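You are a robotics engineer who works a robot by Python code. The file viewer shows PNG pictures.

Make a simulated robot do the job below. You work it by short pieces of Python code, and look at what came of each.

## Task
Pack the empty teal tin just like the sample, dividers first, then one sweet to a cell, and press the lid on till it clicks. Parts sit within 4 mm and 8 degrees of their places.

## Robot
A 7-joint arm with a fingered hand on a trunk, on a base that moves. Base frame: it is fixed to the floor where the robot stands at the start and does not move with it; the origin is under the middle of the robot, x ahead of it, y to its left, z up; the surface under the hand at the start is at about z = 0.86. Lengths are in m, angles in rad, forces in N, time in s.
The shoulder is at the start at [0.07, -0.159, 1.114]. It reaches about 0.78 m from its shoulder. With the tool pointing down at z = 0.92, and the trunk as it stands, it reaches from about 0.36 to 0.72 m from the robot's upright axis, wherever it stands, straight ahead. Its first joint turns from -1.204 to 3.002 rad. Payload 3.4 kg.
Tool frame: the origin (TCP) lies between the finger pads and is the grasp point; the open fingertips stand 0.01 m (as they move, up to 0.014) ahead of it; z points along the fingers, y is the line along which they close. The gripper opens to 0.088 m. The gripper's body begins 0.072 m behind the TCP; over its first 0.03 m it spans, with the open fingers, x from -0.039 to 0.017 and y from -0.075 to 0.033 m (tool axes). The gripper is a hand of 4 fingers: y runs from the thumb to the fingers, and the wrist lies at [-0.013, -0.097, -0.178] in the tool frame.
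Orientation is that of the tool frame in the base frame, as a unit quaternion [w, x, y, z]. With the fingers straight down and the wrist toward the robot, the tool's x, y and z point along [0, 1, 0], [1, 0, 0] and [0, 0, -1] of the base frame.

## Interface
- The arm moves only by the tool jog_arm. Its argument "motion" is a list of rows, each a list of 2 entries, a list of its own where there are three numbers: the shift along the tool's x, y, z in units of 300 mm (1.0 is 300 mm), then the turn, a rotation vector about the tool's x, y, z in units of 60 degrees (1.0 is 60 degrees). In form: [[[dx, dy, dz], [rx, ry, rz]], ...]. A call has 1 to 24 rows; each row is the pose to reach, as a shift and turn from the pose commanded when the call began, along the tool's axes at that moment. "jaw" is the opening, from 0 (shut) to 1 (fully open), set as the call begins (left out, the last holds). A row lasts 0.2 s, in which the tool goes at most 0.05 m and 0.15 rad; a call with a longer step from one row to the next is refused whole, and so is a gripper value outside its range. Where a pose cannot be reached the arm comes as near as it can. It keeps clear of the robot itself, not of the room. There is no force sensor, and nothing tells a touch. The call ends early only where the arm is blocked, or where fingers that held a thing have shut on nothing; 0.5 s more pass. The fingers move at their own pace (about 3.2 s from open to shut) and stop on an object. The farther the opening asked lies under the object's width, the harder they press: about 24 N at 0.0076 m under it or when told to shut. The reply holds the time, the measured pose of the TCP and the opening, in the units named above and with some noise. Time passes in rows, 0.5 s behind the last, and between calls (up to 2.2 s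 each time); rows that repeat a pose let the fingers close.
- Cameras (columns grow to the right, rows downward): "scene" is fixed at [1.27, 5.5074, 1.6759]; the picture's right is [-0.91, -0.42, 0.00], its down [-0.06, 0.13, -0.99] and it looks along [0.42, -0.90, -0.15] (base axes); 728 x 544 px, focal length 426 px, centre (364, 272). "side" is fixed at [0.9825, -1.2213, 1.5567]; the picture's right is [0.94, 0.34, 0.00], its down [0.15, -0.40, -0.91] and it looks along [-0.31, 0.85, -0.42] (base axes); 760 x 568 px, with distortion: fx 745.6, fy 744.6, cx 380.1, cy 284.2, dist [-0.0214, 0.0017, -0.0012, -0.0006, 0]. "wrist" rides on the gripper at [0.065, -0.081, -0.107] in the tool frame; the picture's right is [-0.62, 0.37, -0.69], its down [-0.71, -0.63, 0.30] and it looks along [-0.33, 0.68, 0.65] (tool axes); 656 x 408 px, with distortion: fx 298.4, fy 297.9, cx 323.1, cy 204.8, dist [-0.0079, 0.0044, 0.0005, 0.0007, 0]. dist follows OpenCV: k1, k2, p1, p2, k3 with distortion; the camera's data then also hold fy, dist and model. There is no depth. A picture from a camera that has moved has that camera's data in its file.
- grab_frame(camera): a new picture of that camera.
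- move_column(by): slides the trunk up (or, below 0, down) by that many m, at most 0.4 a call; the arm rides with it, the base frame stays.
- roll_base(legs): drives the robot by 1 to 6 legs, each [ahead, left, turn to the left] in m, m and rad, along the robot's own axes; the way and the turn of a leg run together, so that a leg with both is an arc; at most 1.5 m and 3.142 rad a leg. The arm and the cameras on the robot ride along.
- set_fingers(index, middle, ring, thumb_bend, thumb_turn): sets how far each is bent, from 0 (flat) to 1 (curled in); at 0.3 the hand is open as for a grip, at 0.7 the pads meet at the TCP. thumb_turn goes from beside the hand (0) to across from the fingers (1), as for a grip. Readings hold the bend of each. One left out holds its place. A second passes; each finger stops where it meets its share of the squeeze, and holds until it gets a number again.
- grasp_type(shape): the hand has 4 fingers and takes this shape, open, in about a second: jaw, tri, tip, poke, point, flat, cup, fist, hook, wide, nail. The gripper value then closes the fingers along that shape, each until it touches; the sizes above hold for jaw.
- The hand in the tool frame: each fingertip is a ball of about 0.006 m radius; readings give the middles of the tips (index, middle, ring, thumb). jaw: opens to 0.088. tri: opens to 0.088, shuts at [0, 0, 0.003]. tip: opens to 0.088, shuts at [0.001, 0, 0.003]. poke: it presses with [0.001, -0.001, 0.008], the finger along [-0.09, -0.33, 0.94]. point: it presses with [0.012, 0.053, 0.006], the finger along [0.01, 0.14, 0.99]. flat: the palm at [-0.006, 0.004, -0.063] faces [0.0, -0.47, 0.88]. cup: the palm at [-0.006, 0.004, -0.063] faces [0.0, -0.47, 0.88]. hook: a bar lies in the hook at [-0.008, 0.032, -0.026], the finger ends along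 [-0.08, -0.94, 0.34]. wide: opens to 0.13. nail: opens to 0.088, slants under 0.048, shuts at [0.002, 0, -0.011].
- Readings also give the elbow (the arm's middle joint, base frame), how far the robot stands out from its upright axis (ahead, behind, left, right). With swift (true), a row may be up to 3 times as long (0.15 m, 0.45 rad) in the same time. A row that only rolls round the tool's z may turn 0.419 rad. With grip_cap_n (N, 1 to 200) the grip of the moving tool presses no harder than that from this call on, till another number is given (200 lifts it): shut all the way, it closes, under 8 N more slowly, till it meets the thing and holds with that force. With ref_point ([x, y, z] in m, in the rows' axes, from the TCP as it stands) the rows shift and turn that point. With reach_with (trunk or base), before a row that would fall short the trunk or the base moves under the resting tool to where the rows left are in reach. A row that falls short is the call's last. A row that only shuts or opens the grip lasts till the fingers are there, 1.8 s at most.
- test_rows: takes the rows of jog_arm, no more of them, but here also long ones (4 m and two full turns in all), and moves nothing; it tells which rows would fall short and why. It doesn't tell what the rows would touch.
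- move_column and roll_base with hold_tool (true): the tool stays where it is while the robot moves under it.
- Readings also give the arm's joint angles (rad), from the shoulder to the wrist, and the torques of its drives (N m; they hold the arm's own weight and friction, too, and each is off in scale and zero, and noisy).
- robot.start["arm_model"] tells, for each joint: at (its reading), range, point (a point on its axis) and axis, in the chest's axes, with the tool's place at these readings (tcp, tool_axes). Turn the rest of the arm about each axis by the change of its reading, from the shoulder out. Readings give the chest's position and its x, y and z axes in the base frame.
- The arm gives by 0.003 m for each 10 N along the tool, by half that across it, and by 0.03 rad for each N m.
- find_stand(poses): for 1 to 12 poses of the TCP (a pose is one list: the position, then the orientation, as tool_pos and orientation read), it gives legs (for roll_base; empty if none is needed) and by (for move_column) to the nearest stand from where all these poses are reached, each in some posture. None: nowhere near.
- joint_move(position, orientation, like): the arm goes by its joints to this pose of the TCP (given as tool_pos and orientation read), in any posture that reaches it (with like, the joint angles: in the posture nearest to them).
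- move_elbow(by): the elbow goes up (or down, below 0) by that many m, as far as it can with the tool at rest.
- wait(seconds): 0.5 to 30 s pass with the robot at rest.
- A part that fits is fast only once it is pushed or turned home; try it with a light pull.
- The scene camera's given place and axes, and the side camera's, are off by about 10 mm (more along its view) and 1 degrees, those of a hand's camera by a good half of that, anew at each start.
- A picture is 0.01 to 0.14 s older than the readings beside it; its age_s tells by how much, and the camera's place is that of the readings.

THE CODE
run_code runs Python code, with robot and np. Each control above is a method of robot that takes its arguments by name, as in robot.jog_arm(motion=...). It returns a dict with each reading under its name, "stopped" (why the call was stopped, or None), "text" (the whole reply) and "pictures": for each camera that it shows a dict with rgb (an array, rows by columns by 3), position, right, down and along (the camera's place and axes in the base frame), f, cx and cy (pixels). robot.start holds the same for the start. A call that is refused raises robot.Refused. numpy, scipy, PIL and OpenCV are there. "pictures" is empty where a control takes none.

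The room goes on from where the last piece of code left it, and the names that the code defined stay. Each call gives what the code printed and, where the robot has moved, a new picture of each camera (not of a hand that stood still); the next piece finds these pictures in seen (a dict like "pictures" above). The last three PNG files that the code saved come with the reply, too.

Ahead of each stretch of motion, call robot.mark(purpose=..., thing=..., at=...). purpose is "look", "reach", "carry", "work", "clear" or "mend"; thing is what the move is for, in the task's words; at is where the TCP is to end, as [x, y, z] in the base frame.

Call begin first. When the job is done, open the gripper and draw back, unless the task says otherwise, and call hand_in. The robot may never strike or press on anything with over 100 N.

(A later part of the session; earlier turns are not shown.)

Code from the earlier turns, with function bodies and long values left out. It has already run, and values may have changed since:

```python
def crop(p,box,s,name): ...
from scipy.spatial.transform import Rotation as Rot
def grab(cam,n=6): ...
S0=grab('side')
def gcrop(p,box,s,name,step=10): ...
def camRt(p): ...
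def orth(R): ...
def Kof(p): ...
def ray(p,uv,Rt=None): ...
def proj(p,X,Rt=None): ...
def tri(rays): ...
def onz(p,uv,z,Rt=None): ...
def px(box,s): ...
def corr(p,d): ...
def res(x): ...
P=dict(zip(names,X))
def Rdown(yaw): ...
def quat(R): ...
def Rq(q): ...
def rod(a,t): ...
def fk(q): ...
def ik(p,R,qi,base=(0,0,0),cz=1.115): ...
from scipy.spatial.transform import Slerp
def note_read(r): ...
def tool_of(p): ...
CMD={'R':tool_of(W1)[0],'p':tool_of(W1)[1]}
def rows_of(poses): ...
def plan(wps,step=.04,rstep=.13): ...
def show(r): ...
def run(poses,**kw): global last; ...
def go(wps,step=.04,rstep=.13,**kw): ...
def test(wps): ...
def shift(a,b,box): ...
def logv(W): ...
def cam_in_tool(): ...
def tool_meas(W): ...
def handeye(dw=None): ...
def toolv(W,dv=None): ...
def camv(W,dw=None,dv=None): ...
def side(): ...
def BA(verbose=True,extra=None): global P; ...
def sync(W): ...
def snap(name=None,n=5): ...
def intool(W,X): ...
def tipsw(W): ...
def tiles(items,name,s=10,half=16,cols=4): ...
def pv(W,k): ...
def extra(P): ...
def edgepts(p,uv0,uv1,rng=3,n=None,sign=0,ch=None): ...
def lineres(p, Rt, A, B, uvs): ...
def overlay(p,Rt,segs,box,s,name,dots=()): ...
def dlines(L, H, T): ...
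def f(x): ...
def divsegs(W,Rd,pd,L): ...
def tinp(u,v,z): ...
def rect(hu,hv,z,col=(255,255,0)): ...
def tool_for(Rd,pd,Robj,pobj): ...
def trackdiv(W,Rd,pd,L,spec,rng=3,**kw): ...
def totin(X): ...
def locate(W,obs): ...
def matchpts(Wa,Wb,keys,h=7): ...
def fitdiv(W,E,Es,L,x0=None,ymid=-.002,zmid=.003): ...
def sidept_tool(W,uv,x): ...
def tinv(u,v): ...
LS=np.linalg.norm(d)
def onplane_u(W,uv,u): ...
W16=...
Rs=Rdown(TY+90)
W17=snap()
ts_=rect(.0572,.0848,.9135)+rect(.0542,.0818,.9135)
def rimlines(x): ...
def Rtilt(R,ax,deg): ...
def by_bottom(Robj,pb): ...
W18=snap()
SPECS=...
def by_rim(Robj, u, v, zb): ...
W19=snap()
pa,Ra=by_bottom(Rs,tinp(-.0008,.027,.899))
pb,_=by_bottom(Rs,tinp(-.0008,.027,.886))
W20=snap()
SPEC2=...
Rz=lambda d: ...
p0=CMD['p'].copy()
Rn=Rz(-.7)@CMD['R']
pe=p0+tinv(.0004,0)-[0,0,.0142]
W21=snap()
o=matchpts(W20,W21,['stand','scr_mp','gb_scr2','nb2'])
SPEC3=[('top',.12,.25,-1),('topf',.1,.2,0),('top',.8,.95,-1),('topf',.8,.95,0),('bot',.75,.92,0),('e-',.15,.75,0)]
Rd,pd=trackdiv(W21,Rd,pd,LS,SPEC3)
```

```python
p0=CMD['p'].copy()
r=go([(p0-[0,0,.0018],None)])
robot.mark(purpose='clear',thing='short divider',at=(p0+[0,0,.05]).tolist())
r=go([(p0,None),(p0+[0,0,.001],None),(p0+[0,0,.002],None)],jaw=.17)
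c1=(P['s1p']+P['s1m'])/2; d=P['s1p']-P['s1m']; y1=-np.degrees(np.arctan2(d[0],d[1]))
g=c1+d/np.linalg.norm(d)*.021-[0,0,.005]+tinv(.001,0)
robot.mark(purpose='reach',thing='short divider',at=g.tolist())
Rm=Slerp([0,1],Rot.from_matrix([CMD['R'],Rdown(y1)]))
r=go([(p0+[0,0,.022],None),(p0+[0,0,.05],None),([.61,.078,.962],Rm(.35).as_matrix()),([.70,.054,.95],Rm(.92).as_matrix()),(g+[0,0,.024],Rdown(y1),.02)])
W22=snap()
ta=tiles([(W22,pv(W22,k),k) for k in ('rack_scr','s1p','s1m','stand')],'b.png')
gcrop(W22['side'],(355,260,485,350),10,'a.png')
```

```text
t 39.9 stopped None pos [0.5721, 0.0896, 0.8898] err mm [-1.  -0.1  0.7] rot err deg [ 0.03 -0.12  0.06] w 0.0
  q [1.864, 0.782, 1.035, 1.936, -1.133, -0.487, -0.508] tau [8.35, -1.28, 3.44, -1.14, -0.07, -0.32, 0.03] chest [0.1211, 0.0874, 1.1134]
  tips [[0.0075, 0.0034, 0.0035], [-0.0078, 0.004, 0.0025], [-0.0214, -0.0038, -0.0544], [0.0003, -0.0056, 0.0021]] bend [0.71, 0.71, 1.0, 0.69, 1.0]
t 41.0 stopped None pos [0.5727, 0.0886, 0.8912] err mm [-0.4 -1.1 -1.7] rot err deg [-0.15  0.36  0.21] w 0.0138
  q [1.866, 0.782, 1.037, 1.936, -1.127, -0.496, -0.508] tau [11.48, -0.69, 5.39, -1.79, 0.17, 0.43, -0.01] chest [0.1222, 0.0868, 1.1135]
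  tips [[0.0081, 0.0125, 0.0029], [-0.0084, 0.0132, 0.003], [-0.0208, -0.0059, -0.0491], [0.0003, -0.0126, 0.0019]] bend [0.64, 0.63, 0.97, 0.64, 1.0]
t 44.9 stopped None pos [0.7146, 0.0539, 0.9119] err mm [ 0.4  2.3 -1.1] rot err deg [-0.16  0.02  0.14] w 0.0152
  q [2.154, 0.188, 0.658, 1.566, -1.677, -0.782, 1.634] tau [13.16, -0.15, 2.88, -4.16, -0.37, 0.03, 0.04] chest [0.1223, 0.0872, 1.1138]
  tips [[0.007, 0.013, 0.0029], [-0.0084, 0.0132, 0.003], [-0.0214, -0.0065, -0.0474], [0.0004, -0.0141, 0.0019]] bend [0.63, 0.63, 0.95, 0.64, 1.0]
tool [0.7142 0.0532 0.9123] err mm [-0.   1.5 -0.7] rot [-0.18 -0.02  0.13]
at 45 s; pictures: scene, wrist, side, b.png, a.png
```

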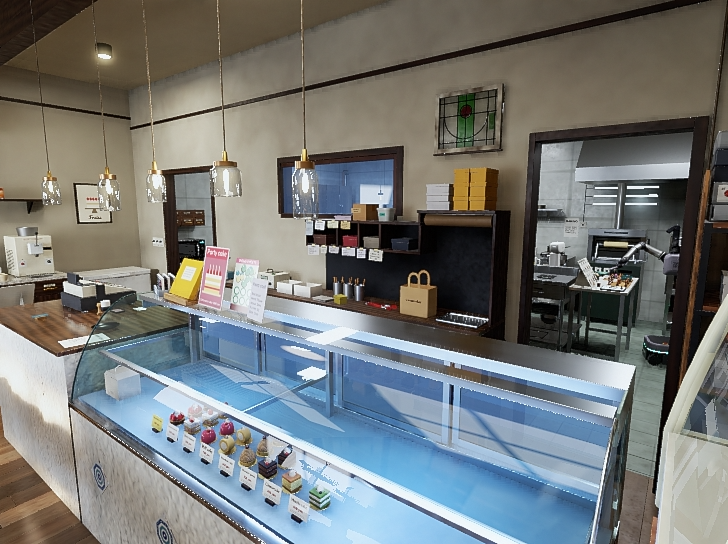

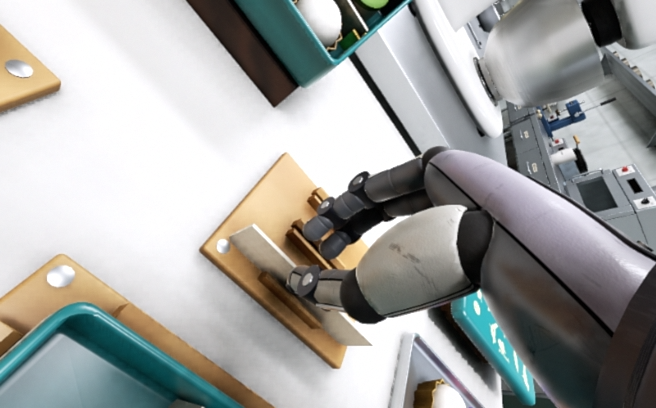

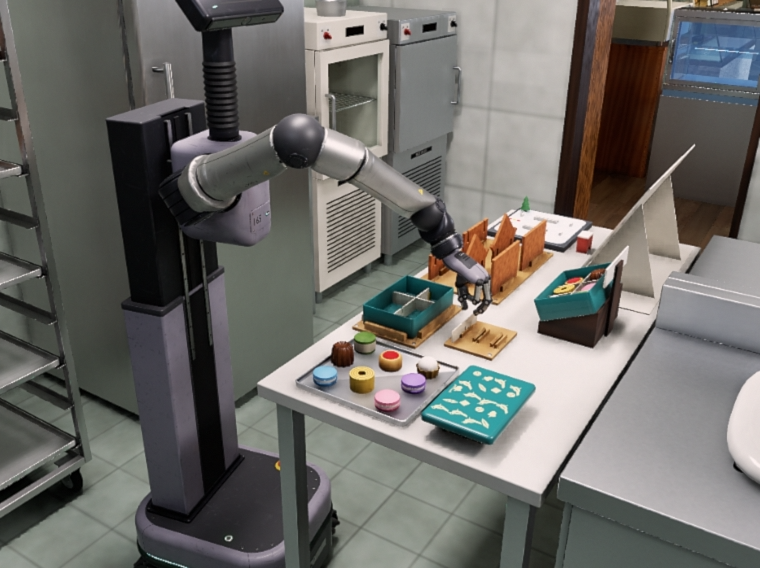

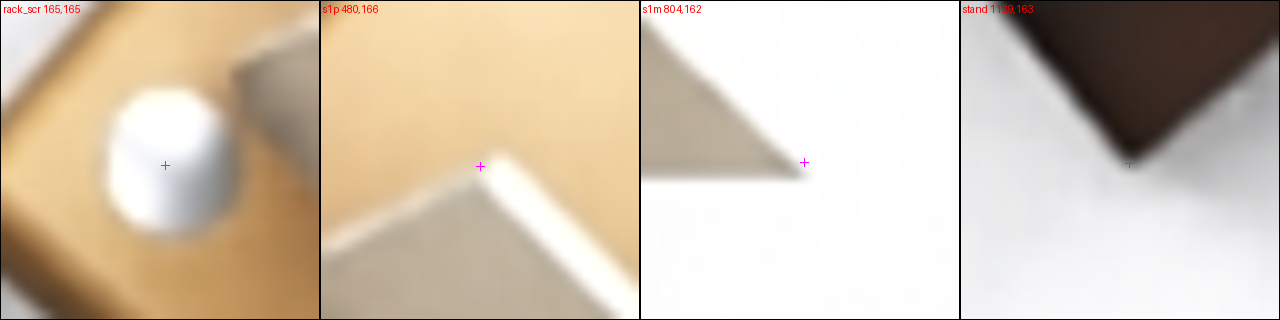

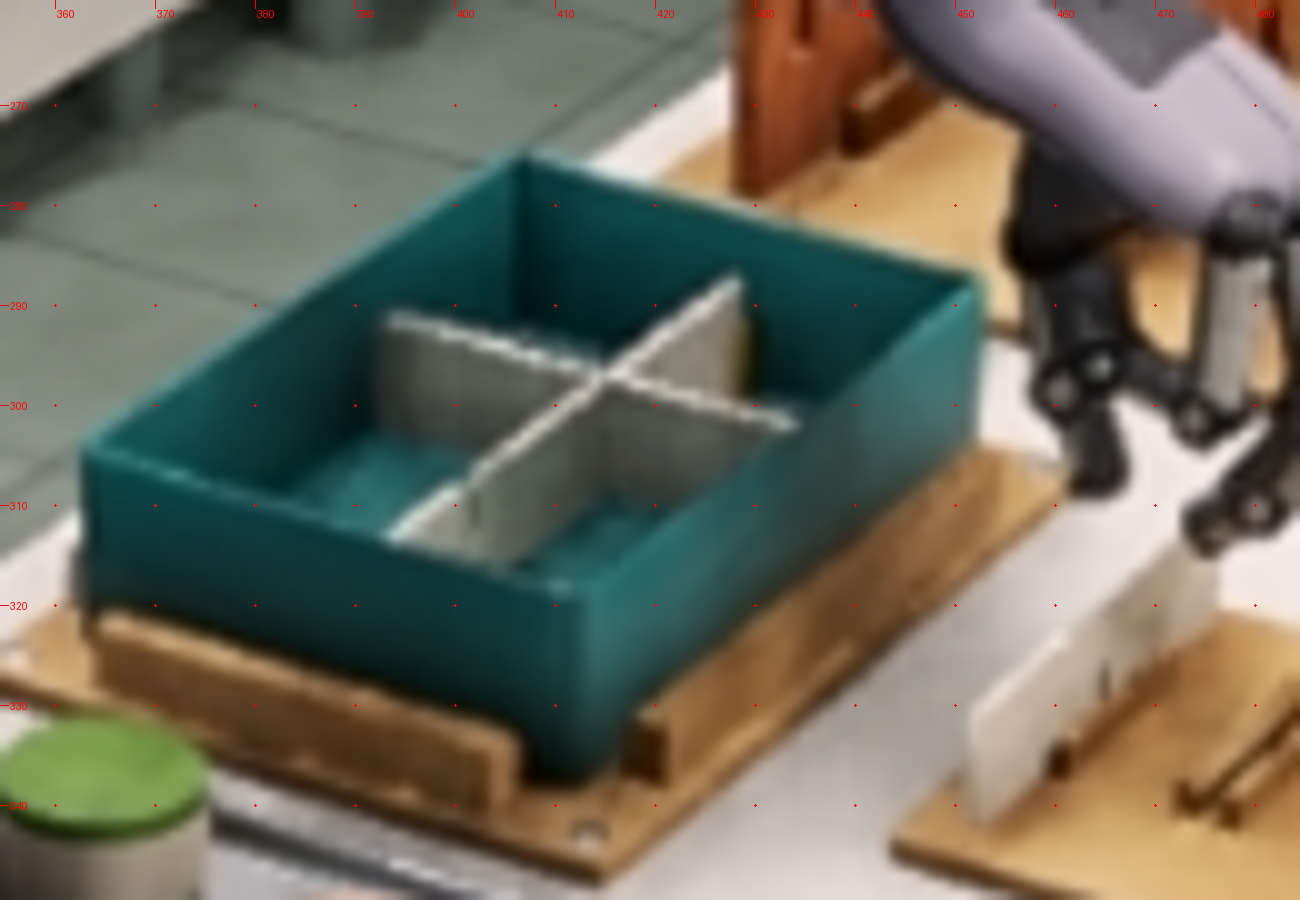

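```python
locate(W22,{'rack_scr':ta(172,165),'s1p':ta(489,164),'s1m':ta(818,168),'stand':ta(1131,170)})
sync(W22)
r=go([(g+[0,0,.012],Rdown(y1),.013),(g,None,.012)])
r=go([(g,None)],jaw=0,grip_cap_n=7)
robot.mark(purpose='carry',thing='short divider',at=tinp(-.021,-.0275,.893).tolist())
Rd,pd=Rot.from_rotvec(np.radians([5.6,.3,0])).as_matrix(),np.array([-.0207,.0002,-.006])
p1,R=by_bottom(Rs,tinp(-.001,-.0278,.922))
Rm=Slerp([0,1],Rot.from_matrix([CMD['R'],R]))
ps=plan([(g+[0,0,.016],None,.008),(g+[0,0,.045],None,.03),([.70,.05,.962],Rm(.12).as_matrix()),([.595,.038,.962],Rm(.85).as_matrix()),(p1,R,.02)])
r=run(ps)
W23=snap(); Rd,pd=trackdiv(W23,Rd,pd,LS,SPECS,rng=4)
overlay(W23,camv(W23),divsegs(W23,Rd,pd,LS)+ts_,(160,120,460,408),4.5,'a.png',np.vstack([e for k,e in W23['E']]))
ta=tiles([(W23,pv(W23,k),k) for k in ('nb2','scr_mp','gb_scr2','rack_scr','stand','rack_scr2')],'b.png',cols=3)
overlay(W23['side'],side(),divsegs(W23,Rd,pd,LS),(360,260,460,335),13,'c.png')
```

```text
dv [ 1.  -1.9  0.7  0.1  0.2 -0.5] res px 0.43 tool [0.7143 0.0533 0.9118]
t 45.8 stopped None pos [0.7123, 0.0519, 0.889] err mm [-1.9  0.3 -0. ] rot err deg [-0.16  0.02  0.14] w 0.0152
  q [2.108, 0.187, 0.646, 1.566, -1.742, -0.766, 1.689] tau [12.98, -0.1, 3.14, -3.88, -0.33, 0.1, 0.05] chest [0.123, 0.0866, 1.1128]
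  tips [[0.007, 0.013, 0.0029], [-0.0084, 0.0132, 0.003], [-0.0214, -0.0065, -0.0474], [0.0004, -0.0141, 0.0019]] bend [0.63, 0.63, 0.95, 0.64, 1.0]
t 47.0 stopped None pos [0.7123, 0.0517, 0.8887] err mm [-1.9  0.1 -0.3] rot err deg [-0.09 -0.07  0.14] w 0.0
  q [2.108, 0.187, 0.646, 1.567, -1.744, -0.764, 1.689] tau [13.22, 0.0, 3.15, -4.3, -0.2, 0.04, 0.0] chest [0.1232, 0.0865, 1.1128]
  tips [[0.0073, 0.005, 0.0027], [-0.0068, 0.005, 0.0029], [-0.0203, -0.0053, -0.048], [0.0002, -0.0055, 0.0021]] bend [0.7, 0.7, 0.96, 0.71, 1.0]
t 51.1 stopped None pos [0.5605, 0.0363, 0.9427] err mm [-0.   0.1  1.4] rot err deg [-0.13  0.13 -0.18] w 0.0
  q [2.014, 0.979, 1.038, 2.009, -0.983, -0.675, -0.656] tau [9.44, -1.86, 5.48, -1.98, 0.36, 0.3, -0.01] chest [0.1217, 0.0868, 1.1142]
  tips [[0.0067, 0.0054, 0.0019], [-0.0068, 0.005, 0.0029], [-0.0215, -0.0036, -0.0537], [0.0001, -0.0053, 0.0018]] bend [0.7, 0.7, 1.0, 0.7, 1.0]
tool [0.5597 0.0364 0.9429] err mm [-0.8  0.2  1.6] rot [-0.19 -0.01 -0.14]
div in tool mm [-18.    4.4  -2.5] deg [18.5  6.  -7.4] sd [1.  1.1 1.4] [3.6 2.7 3.4] cost 18.45
div in tool mm [-17.5   5.   -1.9] deg [20.7  6.5 -8.1] sd [0.3 0.6 0.7] [0.7 0.8 0.9] cost 13.17
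ends in tin mm: top [array([-57.8, -29.5, 951.6]), array([ 47.7, -15.8, 939.1])] bottom [array([-59.8, -36.3, 927.3]), array([ 45.6, -22.7, 914.7])]
at 51 s; pictures: scene, wrist, side, a.png, b.png, c.png
```

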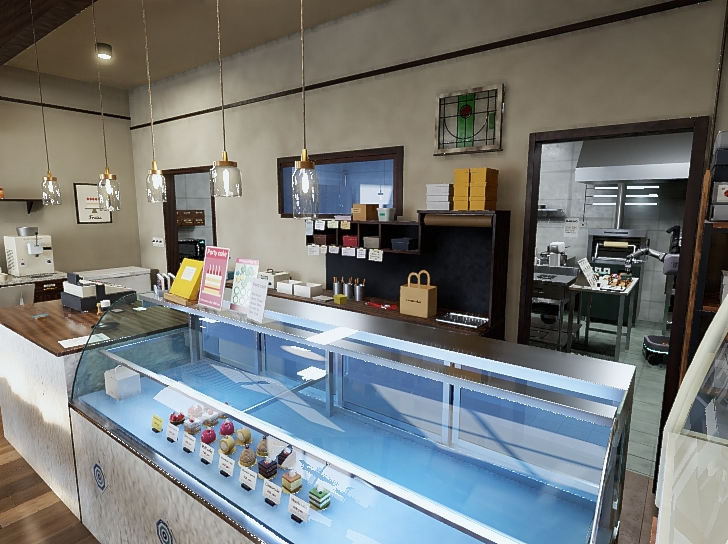

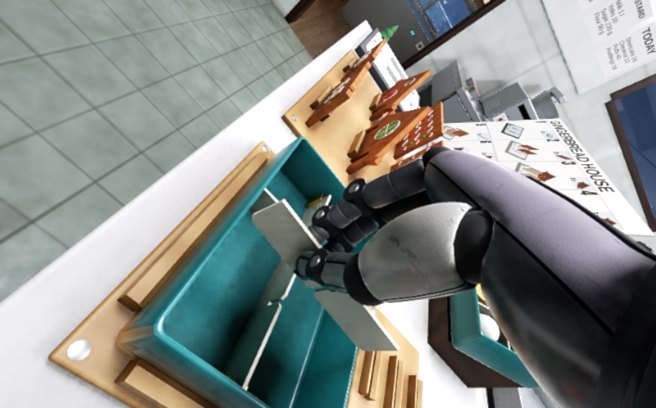

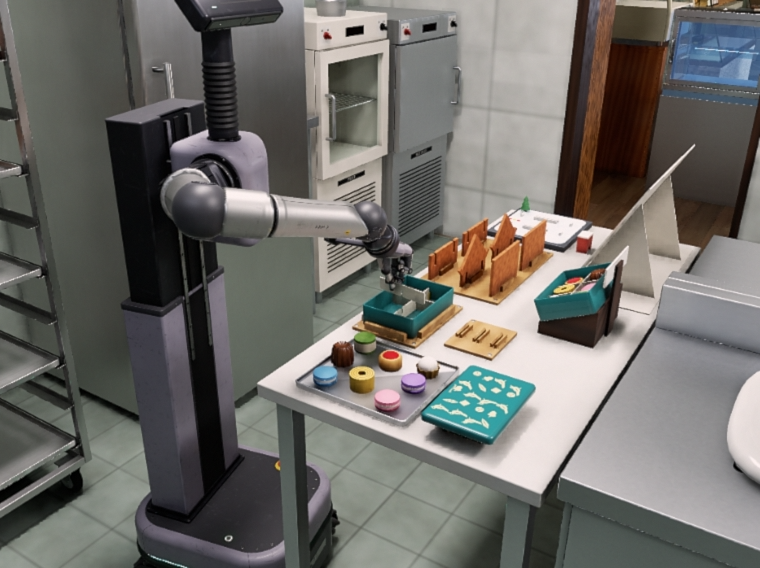

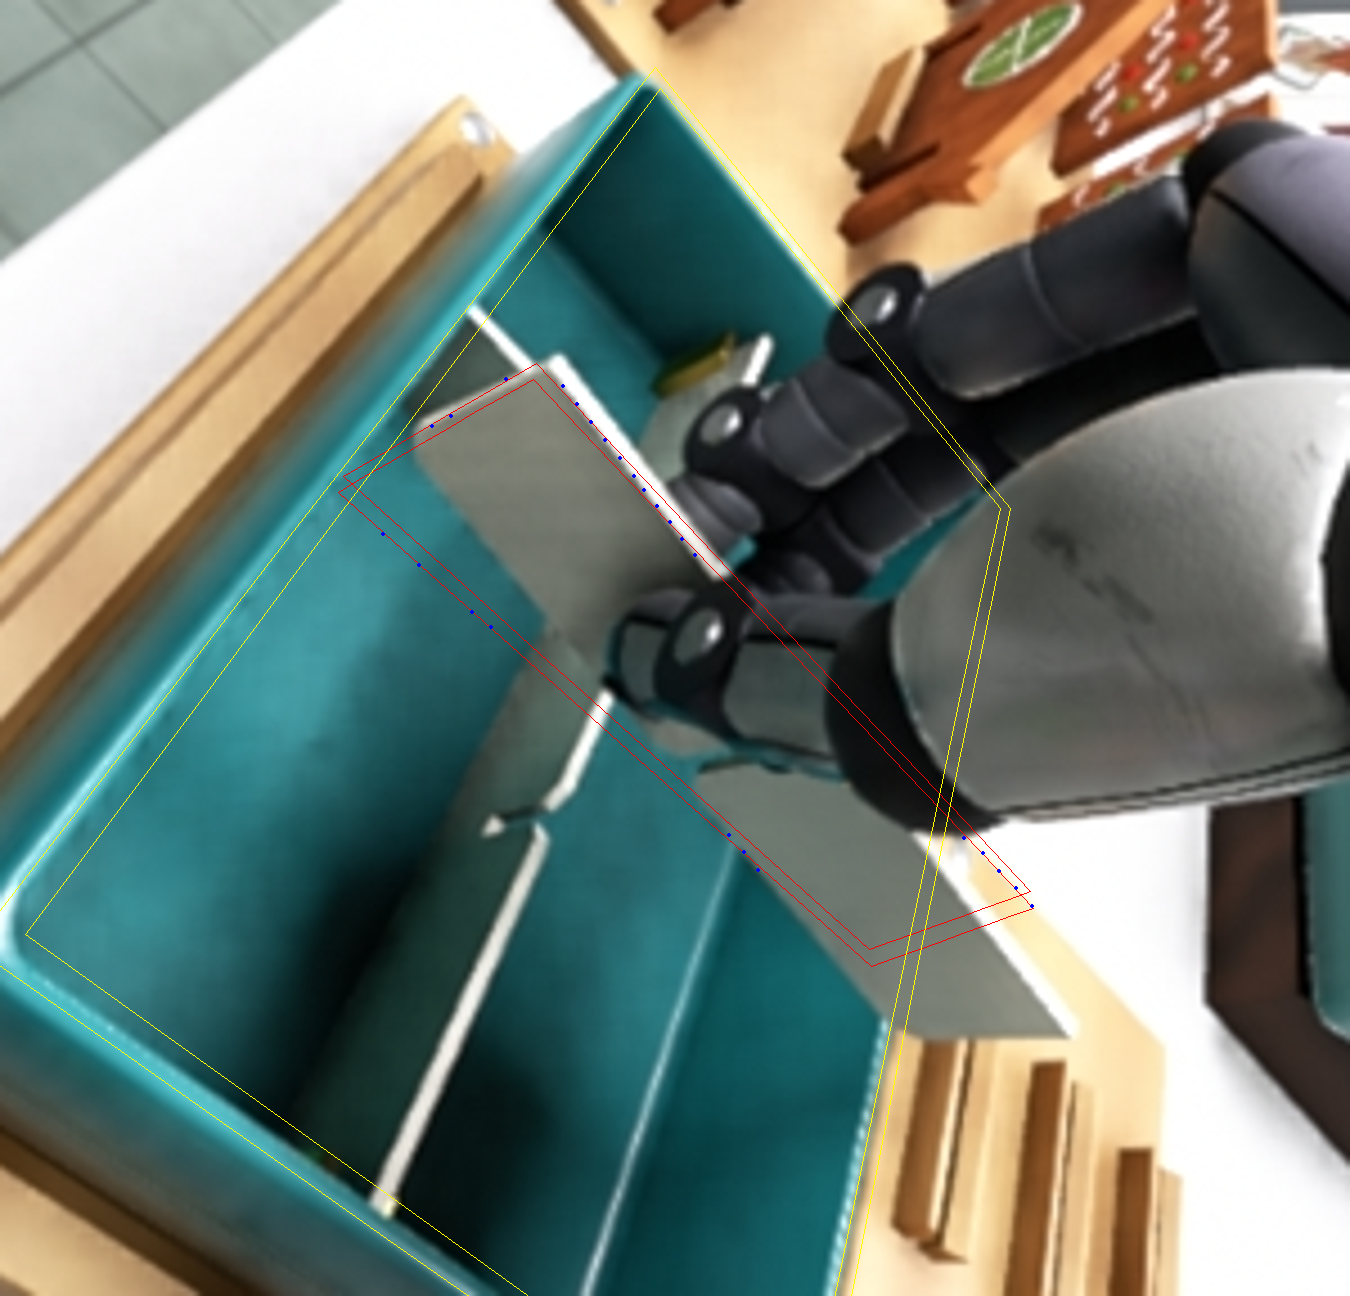

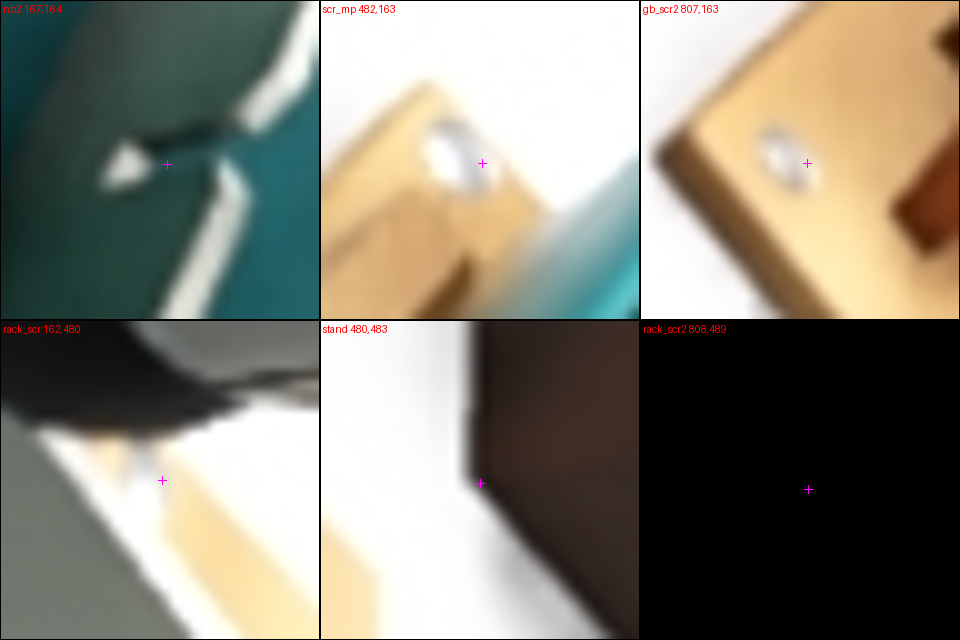

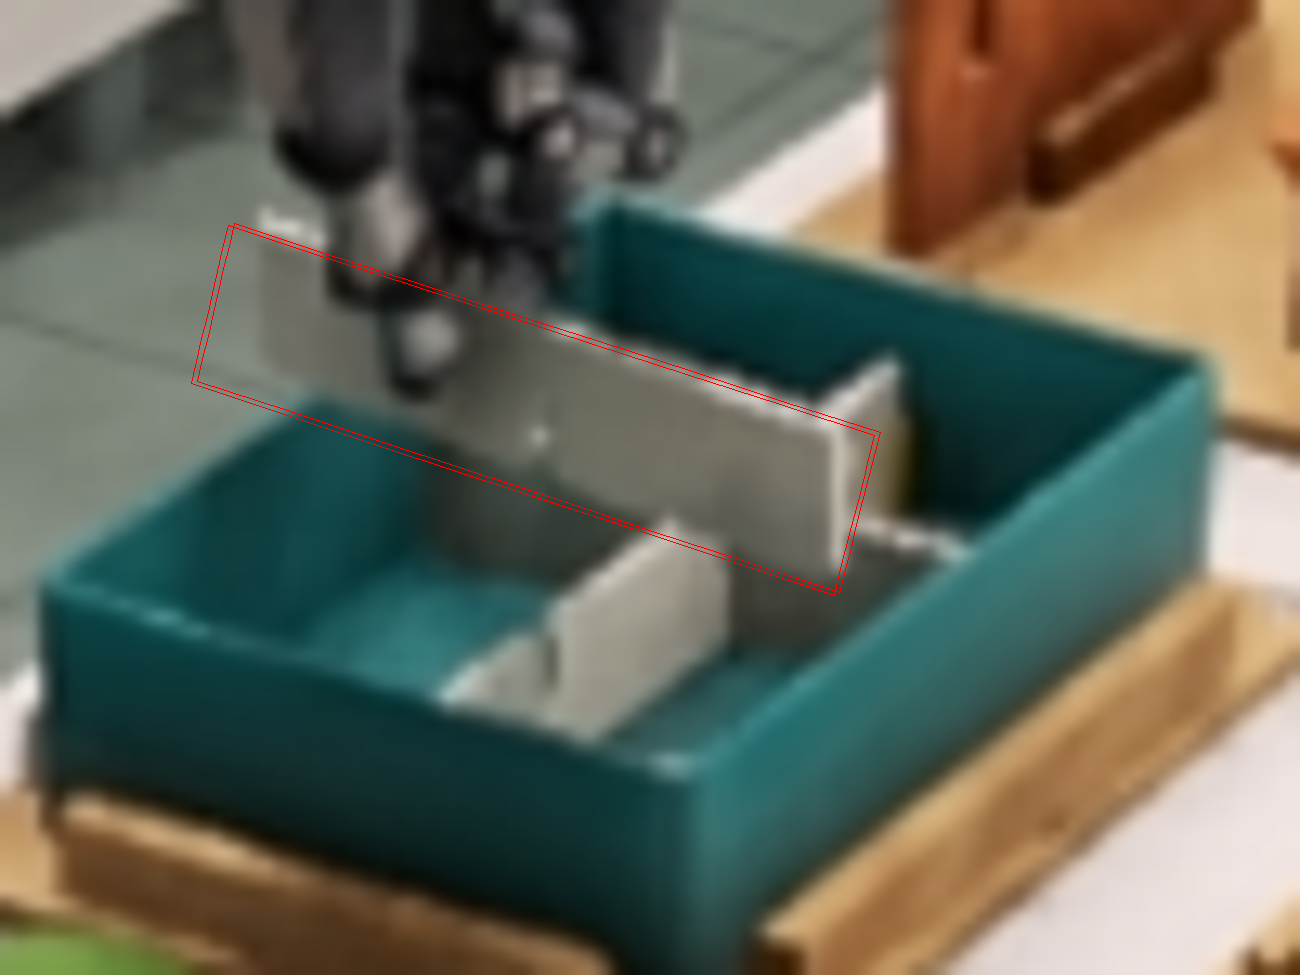

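```python
a=px((160,120),4.5)
E=[('top',a(563,386),a(695,555)),('top',a(930,855),a(1055,1015)),('bot',a(425,478),a(530,605)),('bot',a(710,808),a(875,1005)),('e+f',a(545,360),a(430,418)),('e-',a(930,1039),a(1050,1038))]
E=[(k,edgepts(W23,u,v,2)) for k,u,v in E]
Rd,pd=fitdiv(W23,E,[],LS,np.r_[-.0207,0,-.006,0,0,.1],ymid=0)
tb=tiles([(W23,pv(W23,'scr_mm'),'')],'b.png',cols=1)
locate(W23,{'scr_mp':ta(459,158),'gb_scr2':ta(787,160),'stand':ta(467,480),'scr_mm':(78.3,350.3)})
Rd,pd=trackdiv(W23,Rd,pd,LS,SPECS,rng=2)
print('nb2',totin(onz(W23,ta(124,169),P['nb2'][2],camv(W23))))
for nm,u,v,z in [('ui-',a(30,885),a(330,490),.9135),('ui-',a(480,290),a(630,100),.9135),('uo+',a(889,1030),a(840,1280),.9135),('vi-',a(60,975),a(460,1265),.9135),('vo+',a(680,100),a(830,285),.9135),('ltop-',a(527,860),a(378,1180),.8987),('ltop+',a(542,866),a(398,1188),.8987)]:
    e=edgepts(W23,u,v,2); T_=np.array([totin(onz(W23,q,z,camv(W23))) for q in e]); print(nm,np.round(T_[:3].mean(0)*1000,1),np.round(np.median(T_,0)*1000,1),np.round(T_[-3:].mean(0)*1000,1))
overlay(W23,camv(W23),divsegs(W23,Rd,pd,LS)+ts_,(160,120,460,408),4.5,'a.png',np.vstack([e for k,e in W23['E']]))
overlay(W23['side'],side(),divsegs(W23,Rd,pd,LS),(360,260,460,335),13,'c.png'); print(tb(160,160))
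```

```text
div in tool mm [-19.7  -1.2  -5.1] deg [2.8 2.7 4.4] sd [0.2 0.5 0.5] [0.4 0.4 0.3] cost 2.44
dv [ 1.3 -0.9 -2.9  1.1  0.6  0.6] res px 0.38 tool [0.5608 0.037  0.9435]
div in tool mm [-19.6  -1.1  -5. ] deg [2.8 2.6 4.5] sd [0.2 0.5 0.5] [0.4 0.4 0.3] cost 0.29
div in tool mm [-19.6  -1.1  -5. ] deg [2.8 2.6 4.5] sd [0.2 0.5 0.5] [0.4 0.4 0.3] cost 0.3
ends in tin mm: top [array([-55.3, -24. , 950.9]), array([ 51.3, -32.6, 946.2])] bottom [array([-56.4, -22.8, 925.6]), array([ 50.3, -31.4, 920.9])]
nb2 [-0.0022 -0.0288  0.8871]
ui- [-55.8 -76.  913.5] [-56.1 -55.5 913.5] [-56.1 -28.9 913.5]
ui- [-55.5  19.  913.5] [-55.5  41.3 913.5] [-55.6  68.1 913.5]
uo+ [ 57.5 -55.8 913.5] [ 57.5 -55.8 913.5] [ 57.5 -55.8 913.5]
vi- [-36.6 -82.4 913.5] [-19.5 -82.3 913.5] [ -0.7 -82.2 913.5]
code41:11: RuntimeWarning: Mean of empty slice.
  e=edgepts(W23,u,v,2); T_=np.array([totin(onz(W23,q,z,camv(W23))) for q in e]); print(nm,np.round(T_[:3].mean(0)*1000,1),np.round(np.median(T_,0)*1000,1),np.round(T_[-3:].mean(0)*1000,1))
numpy/_core/_methods.py:144: RuntimeWarning: invalid value encountered in scalar divide
  ret = ret.dtype.type(ret / rcount)
numpy/_core/fromnumeric.py:3860: RuntimeWarning: Mean of empty slice.
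  return _methods._mean(a, axis=axis, dtype=dtype,
vo+ nan nan nan
ltop- [ -2.3 -38.6 898.7] [ -2.2 -57.6 898.7] [ -2.  -73.8 898.7]
ltop+ [  0.1 -37.9 898.7] [  0.3 -57.  898.7] [  0.4 -73.3 898.7]
(81.5, 348.5)
at 51 s; pictures: b.png, a.png, c.png
```

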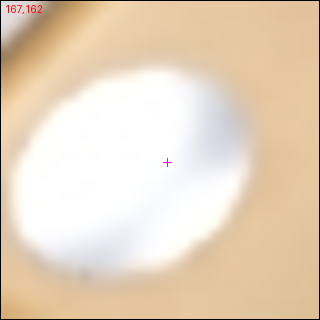

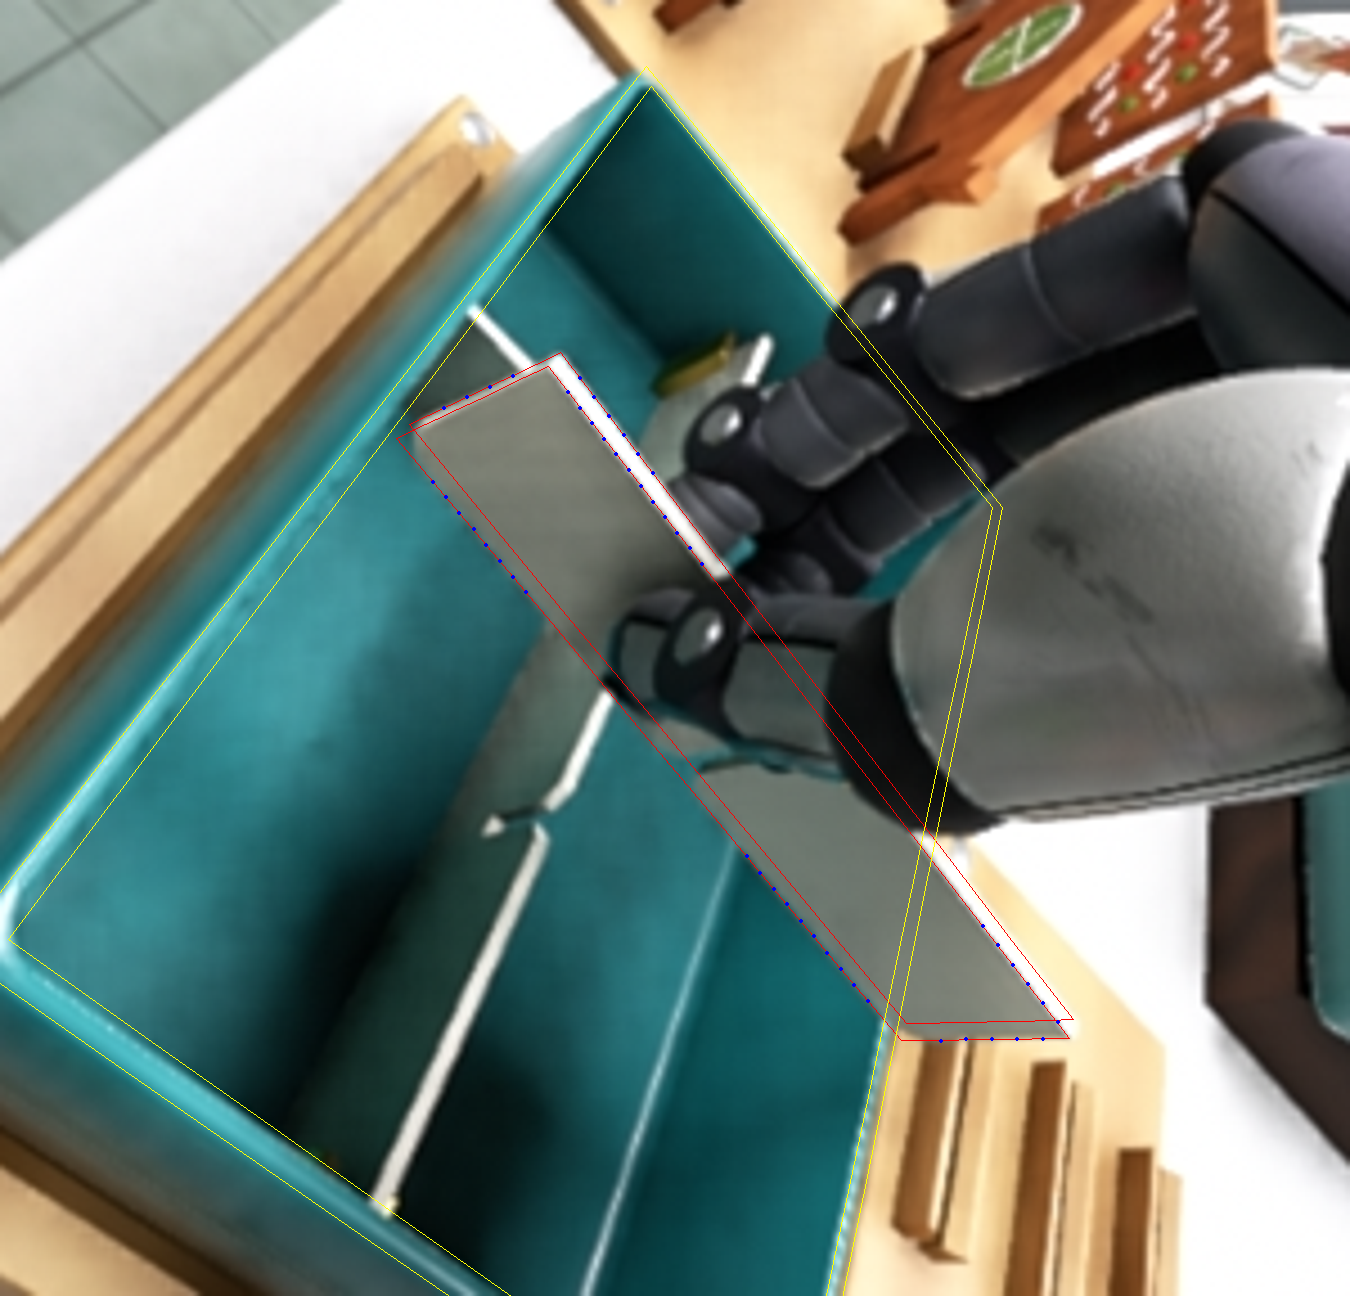

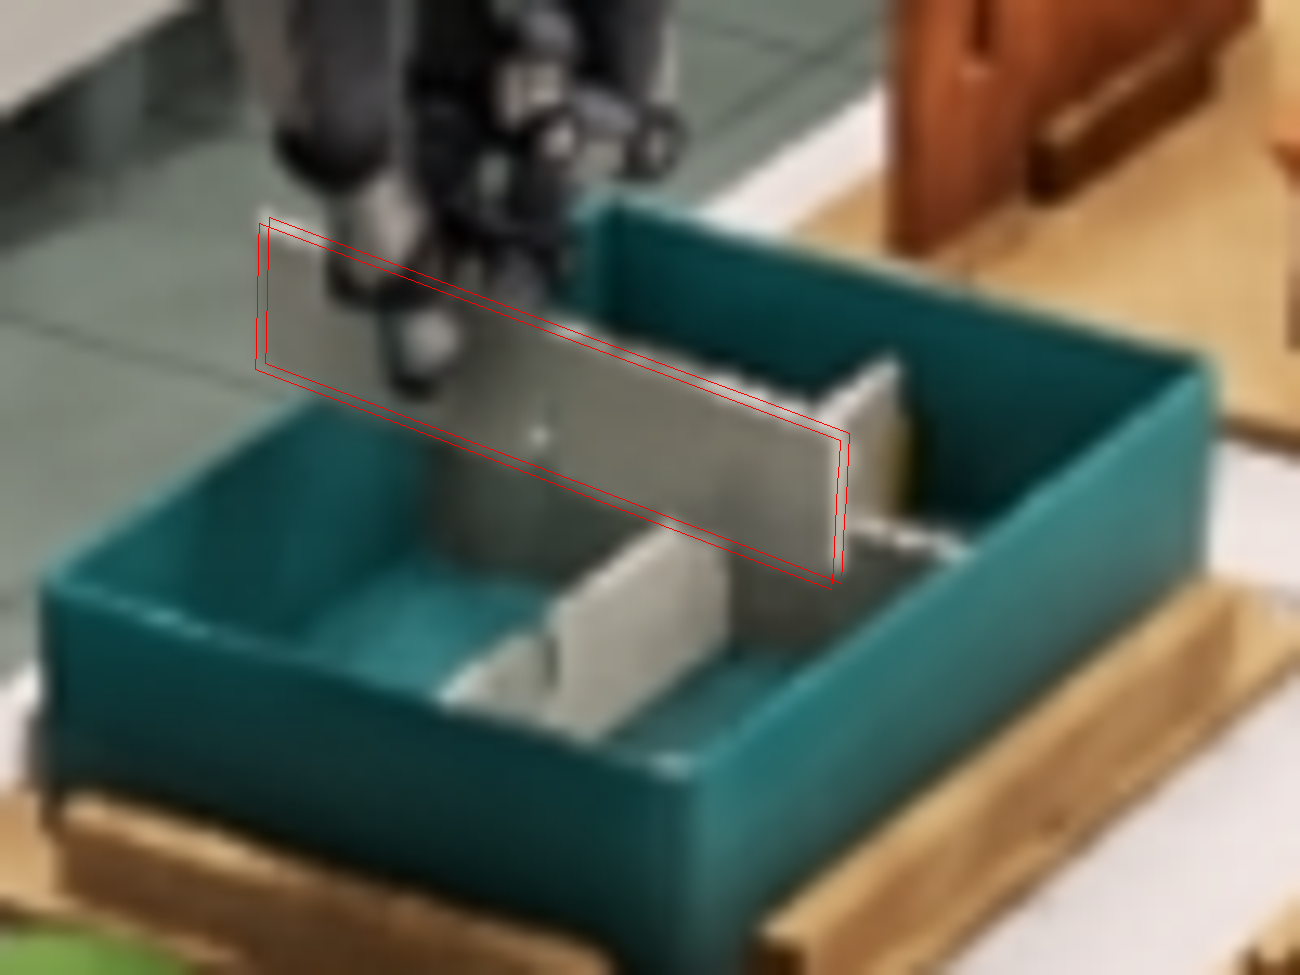

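```python
sync(W23)
wp=[by_rim(Rtilt(Rs,1,4),-.0027,-.028,.920),by_rim(Rtilt(Rs,1,4),-.0027,-.028,.912)]
r=go([(wp[0][0],wp[0][1],.003),(wp[1][0],wp[1][1],.004)],rstep=.04)
W24=snap(); o=matchpts(W23,W24,W23['obs']); print(o.keys()); locate(W24,o); Rd,pd=trackdiv(W24,Rd,pd,LS,SPECS)
def longline(W,v0=-.04,v1=-.07,u=-.0011,z=.8987):
    out=[]
    for du in (-.00125,.00125):
        uv=proj(W,np.array([tinp(u+du,v0,z),tinp(u+du,v1,z)]),camv(W)); e=edgepts(W,uv[0],uv[1],2.5,sign=-1 if du<0 else 1)
        out.append(np.median([totin(onz(W,q,z,camv(W)))[0] for q in e]))
    print('long divider u mm',np.round(np.array(out)*1000,1)); return np.mean(out)
longline(W23);longline(W24)
overlay(W24,camv(W24),divsegs(W24,Rd,pd,LS)+ts_,(160,120,460,408),4.5,'a.png',np.vstack([e for k,e in W24['E']]))
```

```text
t 52.7 stopped None pos [0.5589, 0.0339, 0.9314] err mm [-2.3 -1.4 -1.4] rot err deg [0.12 0.04 0.37] w 0.0
  q [1.963, 0.935, 1.063, 1.936, -0.913, -0.761, -0.775] tau [10.08, -2.42, 5.01, -1.86, 0.22, 0.38, -0.01] chest [0.1218, 0.0868, 1.1142]
  tips [[0.0083, 0.006, 0.0031], [-0.0068, 0.005, 0.0029], [-0.0205, -0.003, -0.0557], [0.0011, -0.0057, 0.0015]] bend [0.7, 0.7, 1.0, 0.7, 1.0]
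tool [0.5602 0.0342 0.9323] err mm [-1.1 -1.1 -0.6] rot [0.12 0.06 0.4 ]
dict_keys(['scr_mp', 'gb_scr2', 'stand', 'scr_mm'])
dv [ 0.8  0.4 -1.9  0.2  0.8 -0.3] res px 0.74 tool [0.5604 0.035  0.932 ]
div in tool mm [-19.3  -1.2  -5.2] deg [3.  2.1 4.9] sd [0.2 0.5 0.5] [0.4 0.4 0.3] cost 0.46
div in tool mm [-19.3  -1.2  -5.3] deg [2.9 2.  4.9] sd [0.2 0.5 0.5] [0.4 0.4 0.3] cost 0.84
ends in tin mm: top [array([-55.5, -28.3, 940.1]), array([ 51.4, -28.6, 933.4])] bottom [array([-57.1, -28.3, 914.7]), array([ 49.8, -28.6, 908. ])]
long divider u mm [-2.2  0.3]
long divider u mm [-2.4  0.1]
at 53 s; pictures: scene, wrist, side, a.png
```

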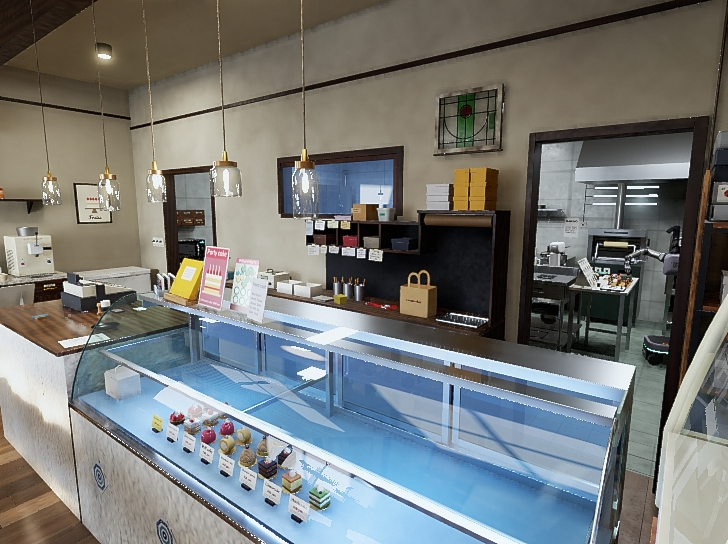

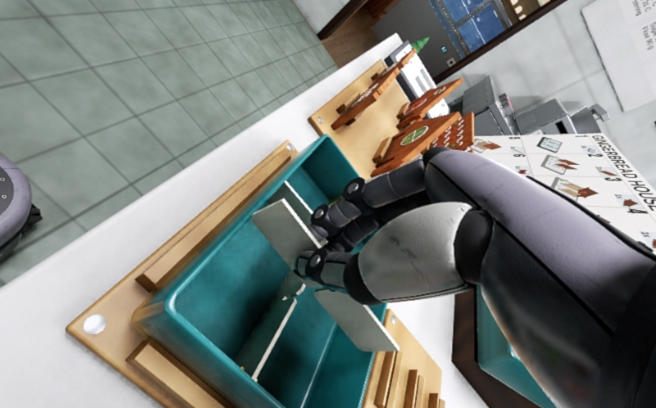

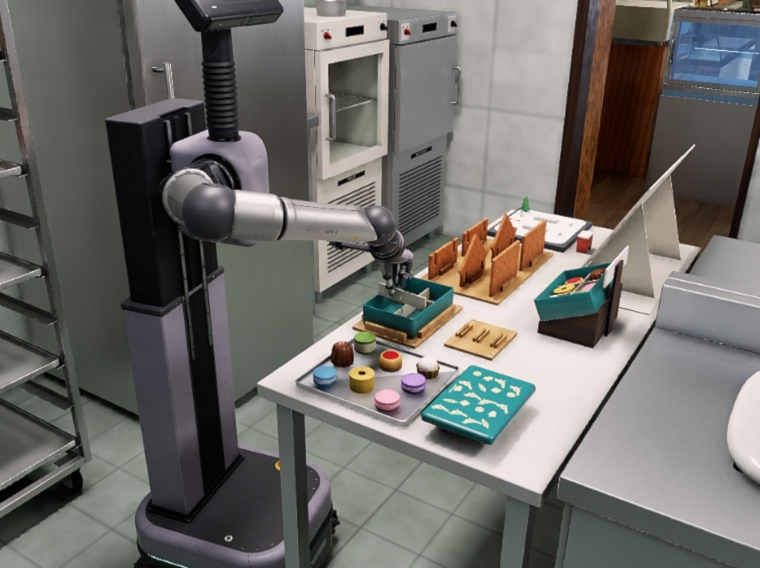

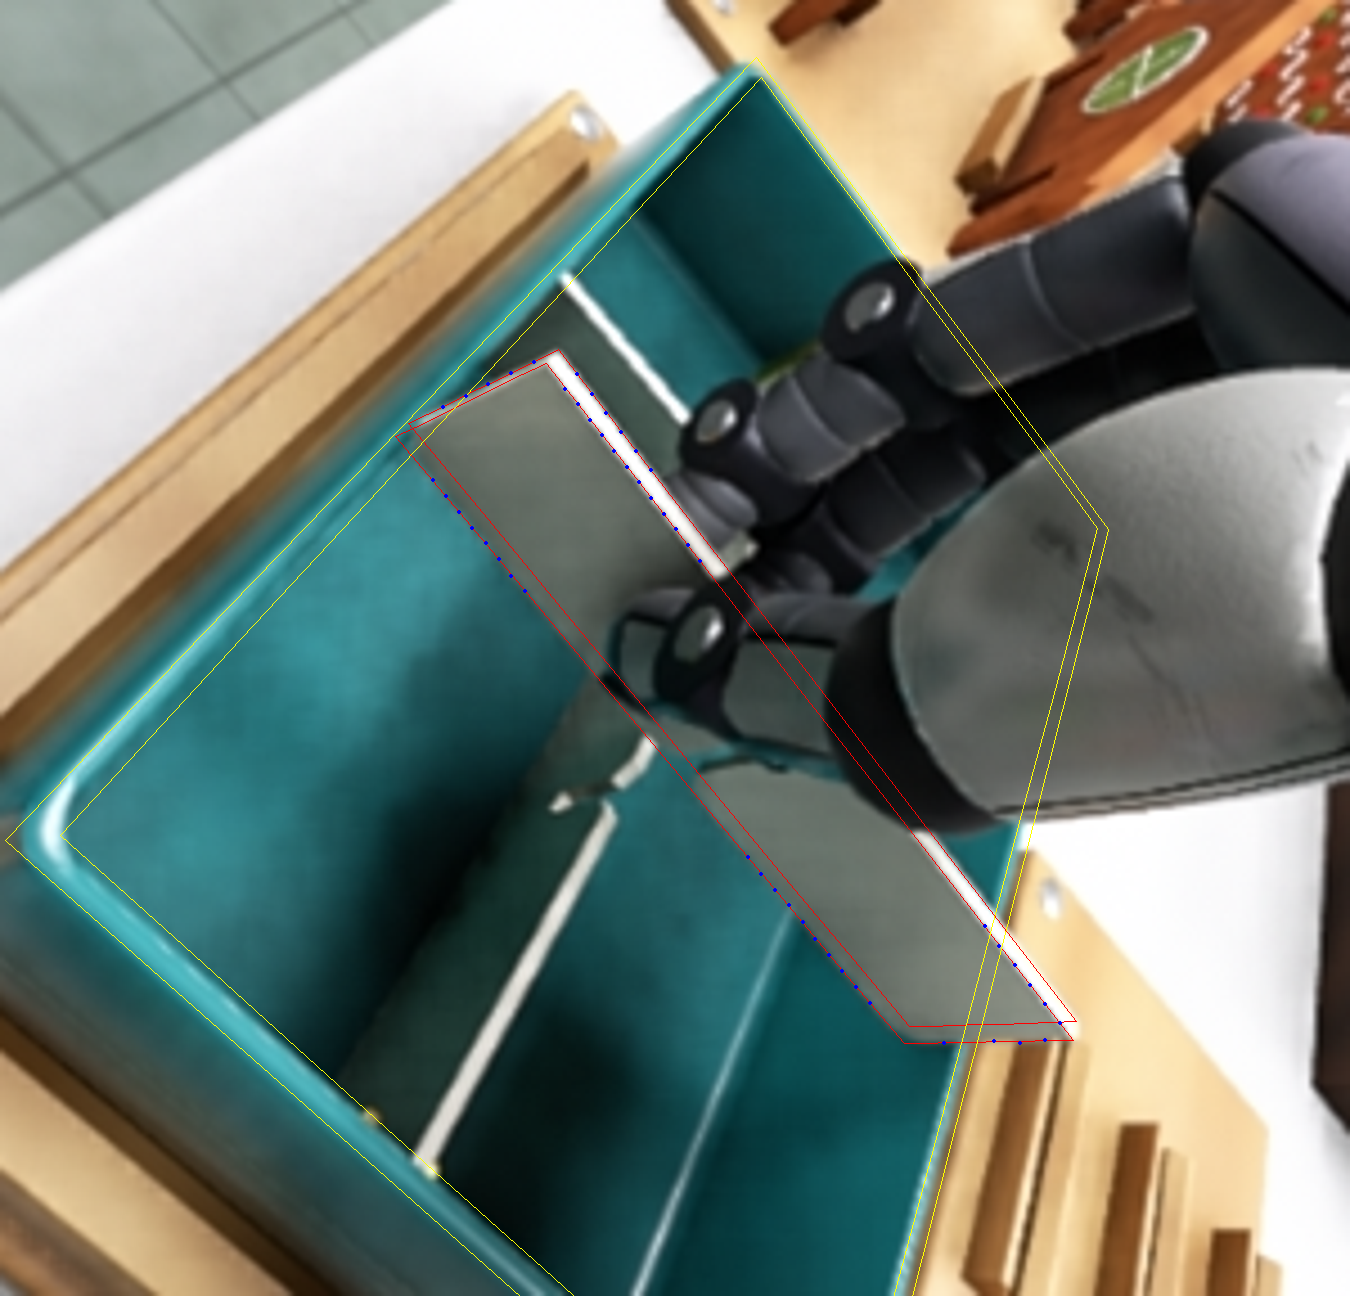

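```python
sync(W24)
wp=[by_rim(Rtilt(Rs,1,t),u,-.0278,z) for t,u,z in ((3.6,-.0008,.911),(3.4,-.0007,.909),(3,-.0007,.9065),(2,-.0006,.904),(1,-.0005,.9025),(0,-.0005,.901))]
r=run(wp)
W25=snap(); o=matchpts(W24,W25,W24['obs']); print(o.keys()); locate(W25,o); Rd,pd=trackdiv(W25,Rd,pd,LS,[('top',.03,.25,-1),('topf',.03,.15,0),('top',.8,.97,-1),('bot',.08,.22,0),('bot',.65,.92,0),('e+f',.05,.42,0),('e-',.15,.75,0)]); longline(W25)
overlay(W25,camv(W25),divsegs(W25,Rd,pd,LS)+ts_,(160,120,460,408),4.5,'a.png',np.vstack([e for k,e in W25['E']]))
```

```text
t 54.4 stopped None pos [0.5625, 0.0351, 0.9205] err mm [ 0.1 -0.1  0. ] rot err deg [ 0.17 -0.07 -0.03] w 0.0
  q [1.969, 0.939, 1.026, 1.972, -0.988, -0.686, -0.761] tau [9.85, -1.72, 4.92, -1.75, 0.18, 0.4, -0.03] chest [0.1217, 0.0868, 1.1142]
  tips [[0.0083, 0.006, 0.0031], [-0.0068, 0.005, 0.0029], [-0.0205, -0.003, -0.0557], [0.0011, -0.0057, 0.0015]] bend [0.7, 0.7, 1.0, 0.7, 1.0]
tool [0.562  0.0351 0.9206] err mm [-0.4 -0.1  0.1] rot [ 0.12 -0.03 -0.05]
dict_keys(['scr_mp', 'gb_scr2', 'stand', 'scr_mm'])
dv [ 1.1  0.6 -2.4  0.3  0.7 -0.3] res px 1.06 tool [0.5623 0.0358 0.9202]
div in tool mm [-19.2  -1.6  -5.7] deg [2.6 2.2 4.8] sd [0.2 0.5 0.6] [0.4 0.4 0.3] cost 1.5
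div in tool mm [-19.2  -1.6  -5.7] deg [2.6 2.3 4.8] sd [0.2 0.5 0.6] [0.4 0.4 0.3] cost 1.32
ends in tin mm: top [array([-54.4, -27.7, 926.8]), array([ 52.7, -27.8, 926.3])] bottom [array([-54.5, -27.5, 901.4]), array([ 52.6, -27.6, 900.9])]
long divider u mm [-2.8 -0.3]
at 54 s; pictures: scene, wrist, side, a.png
```

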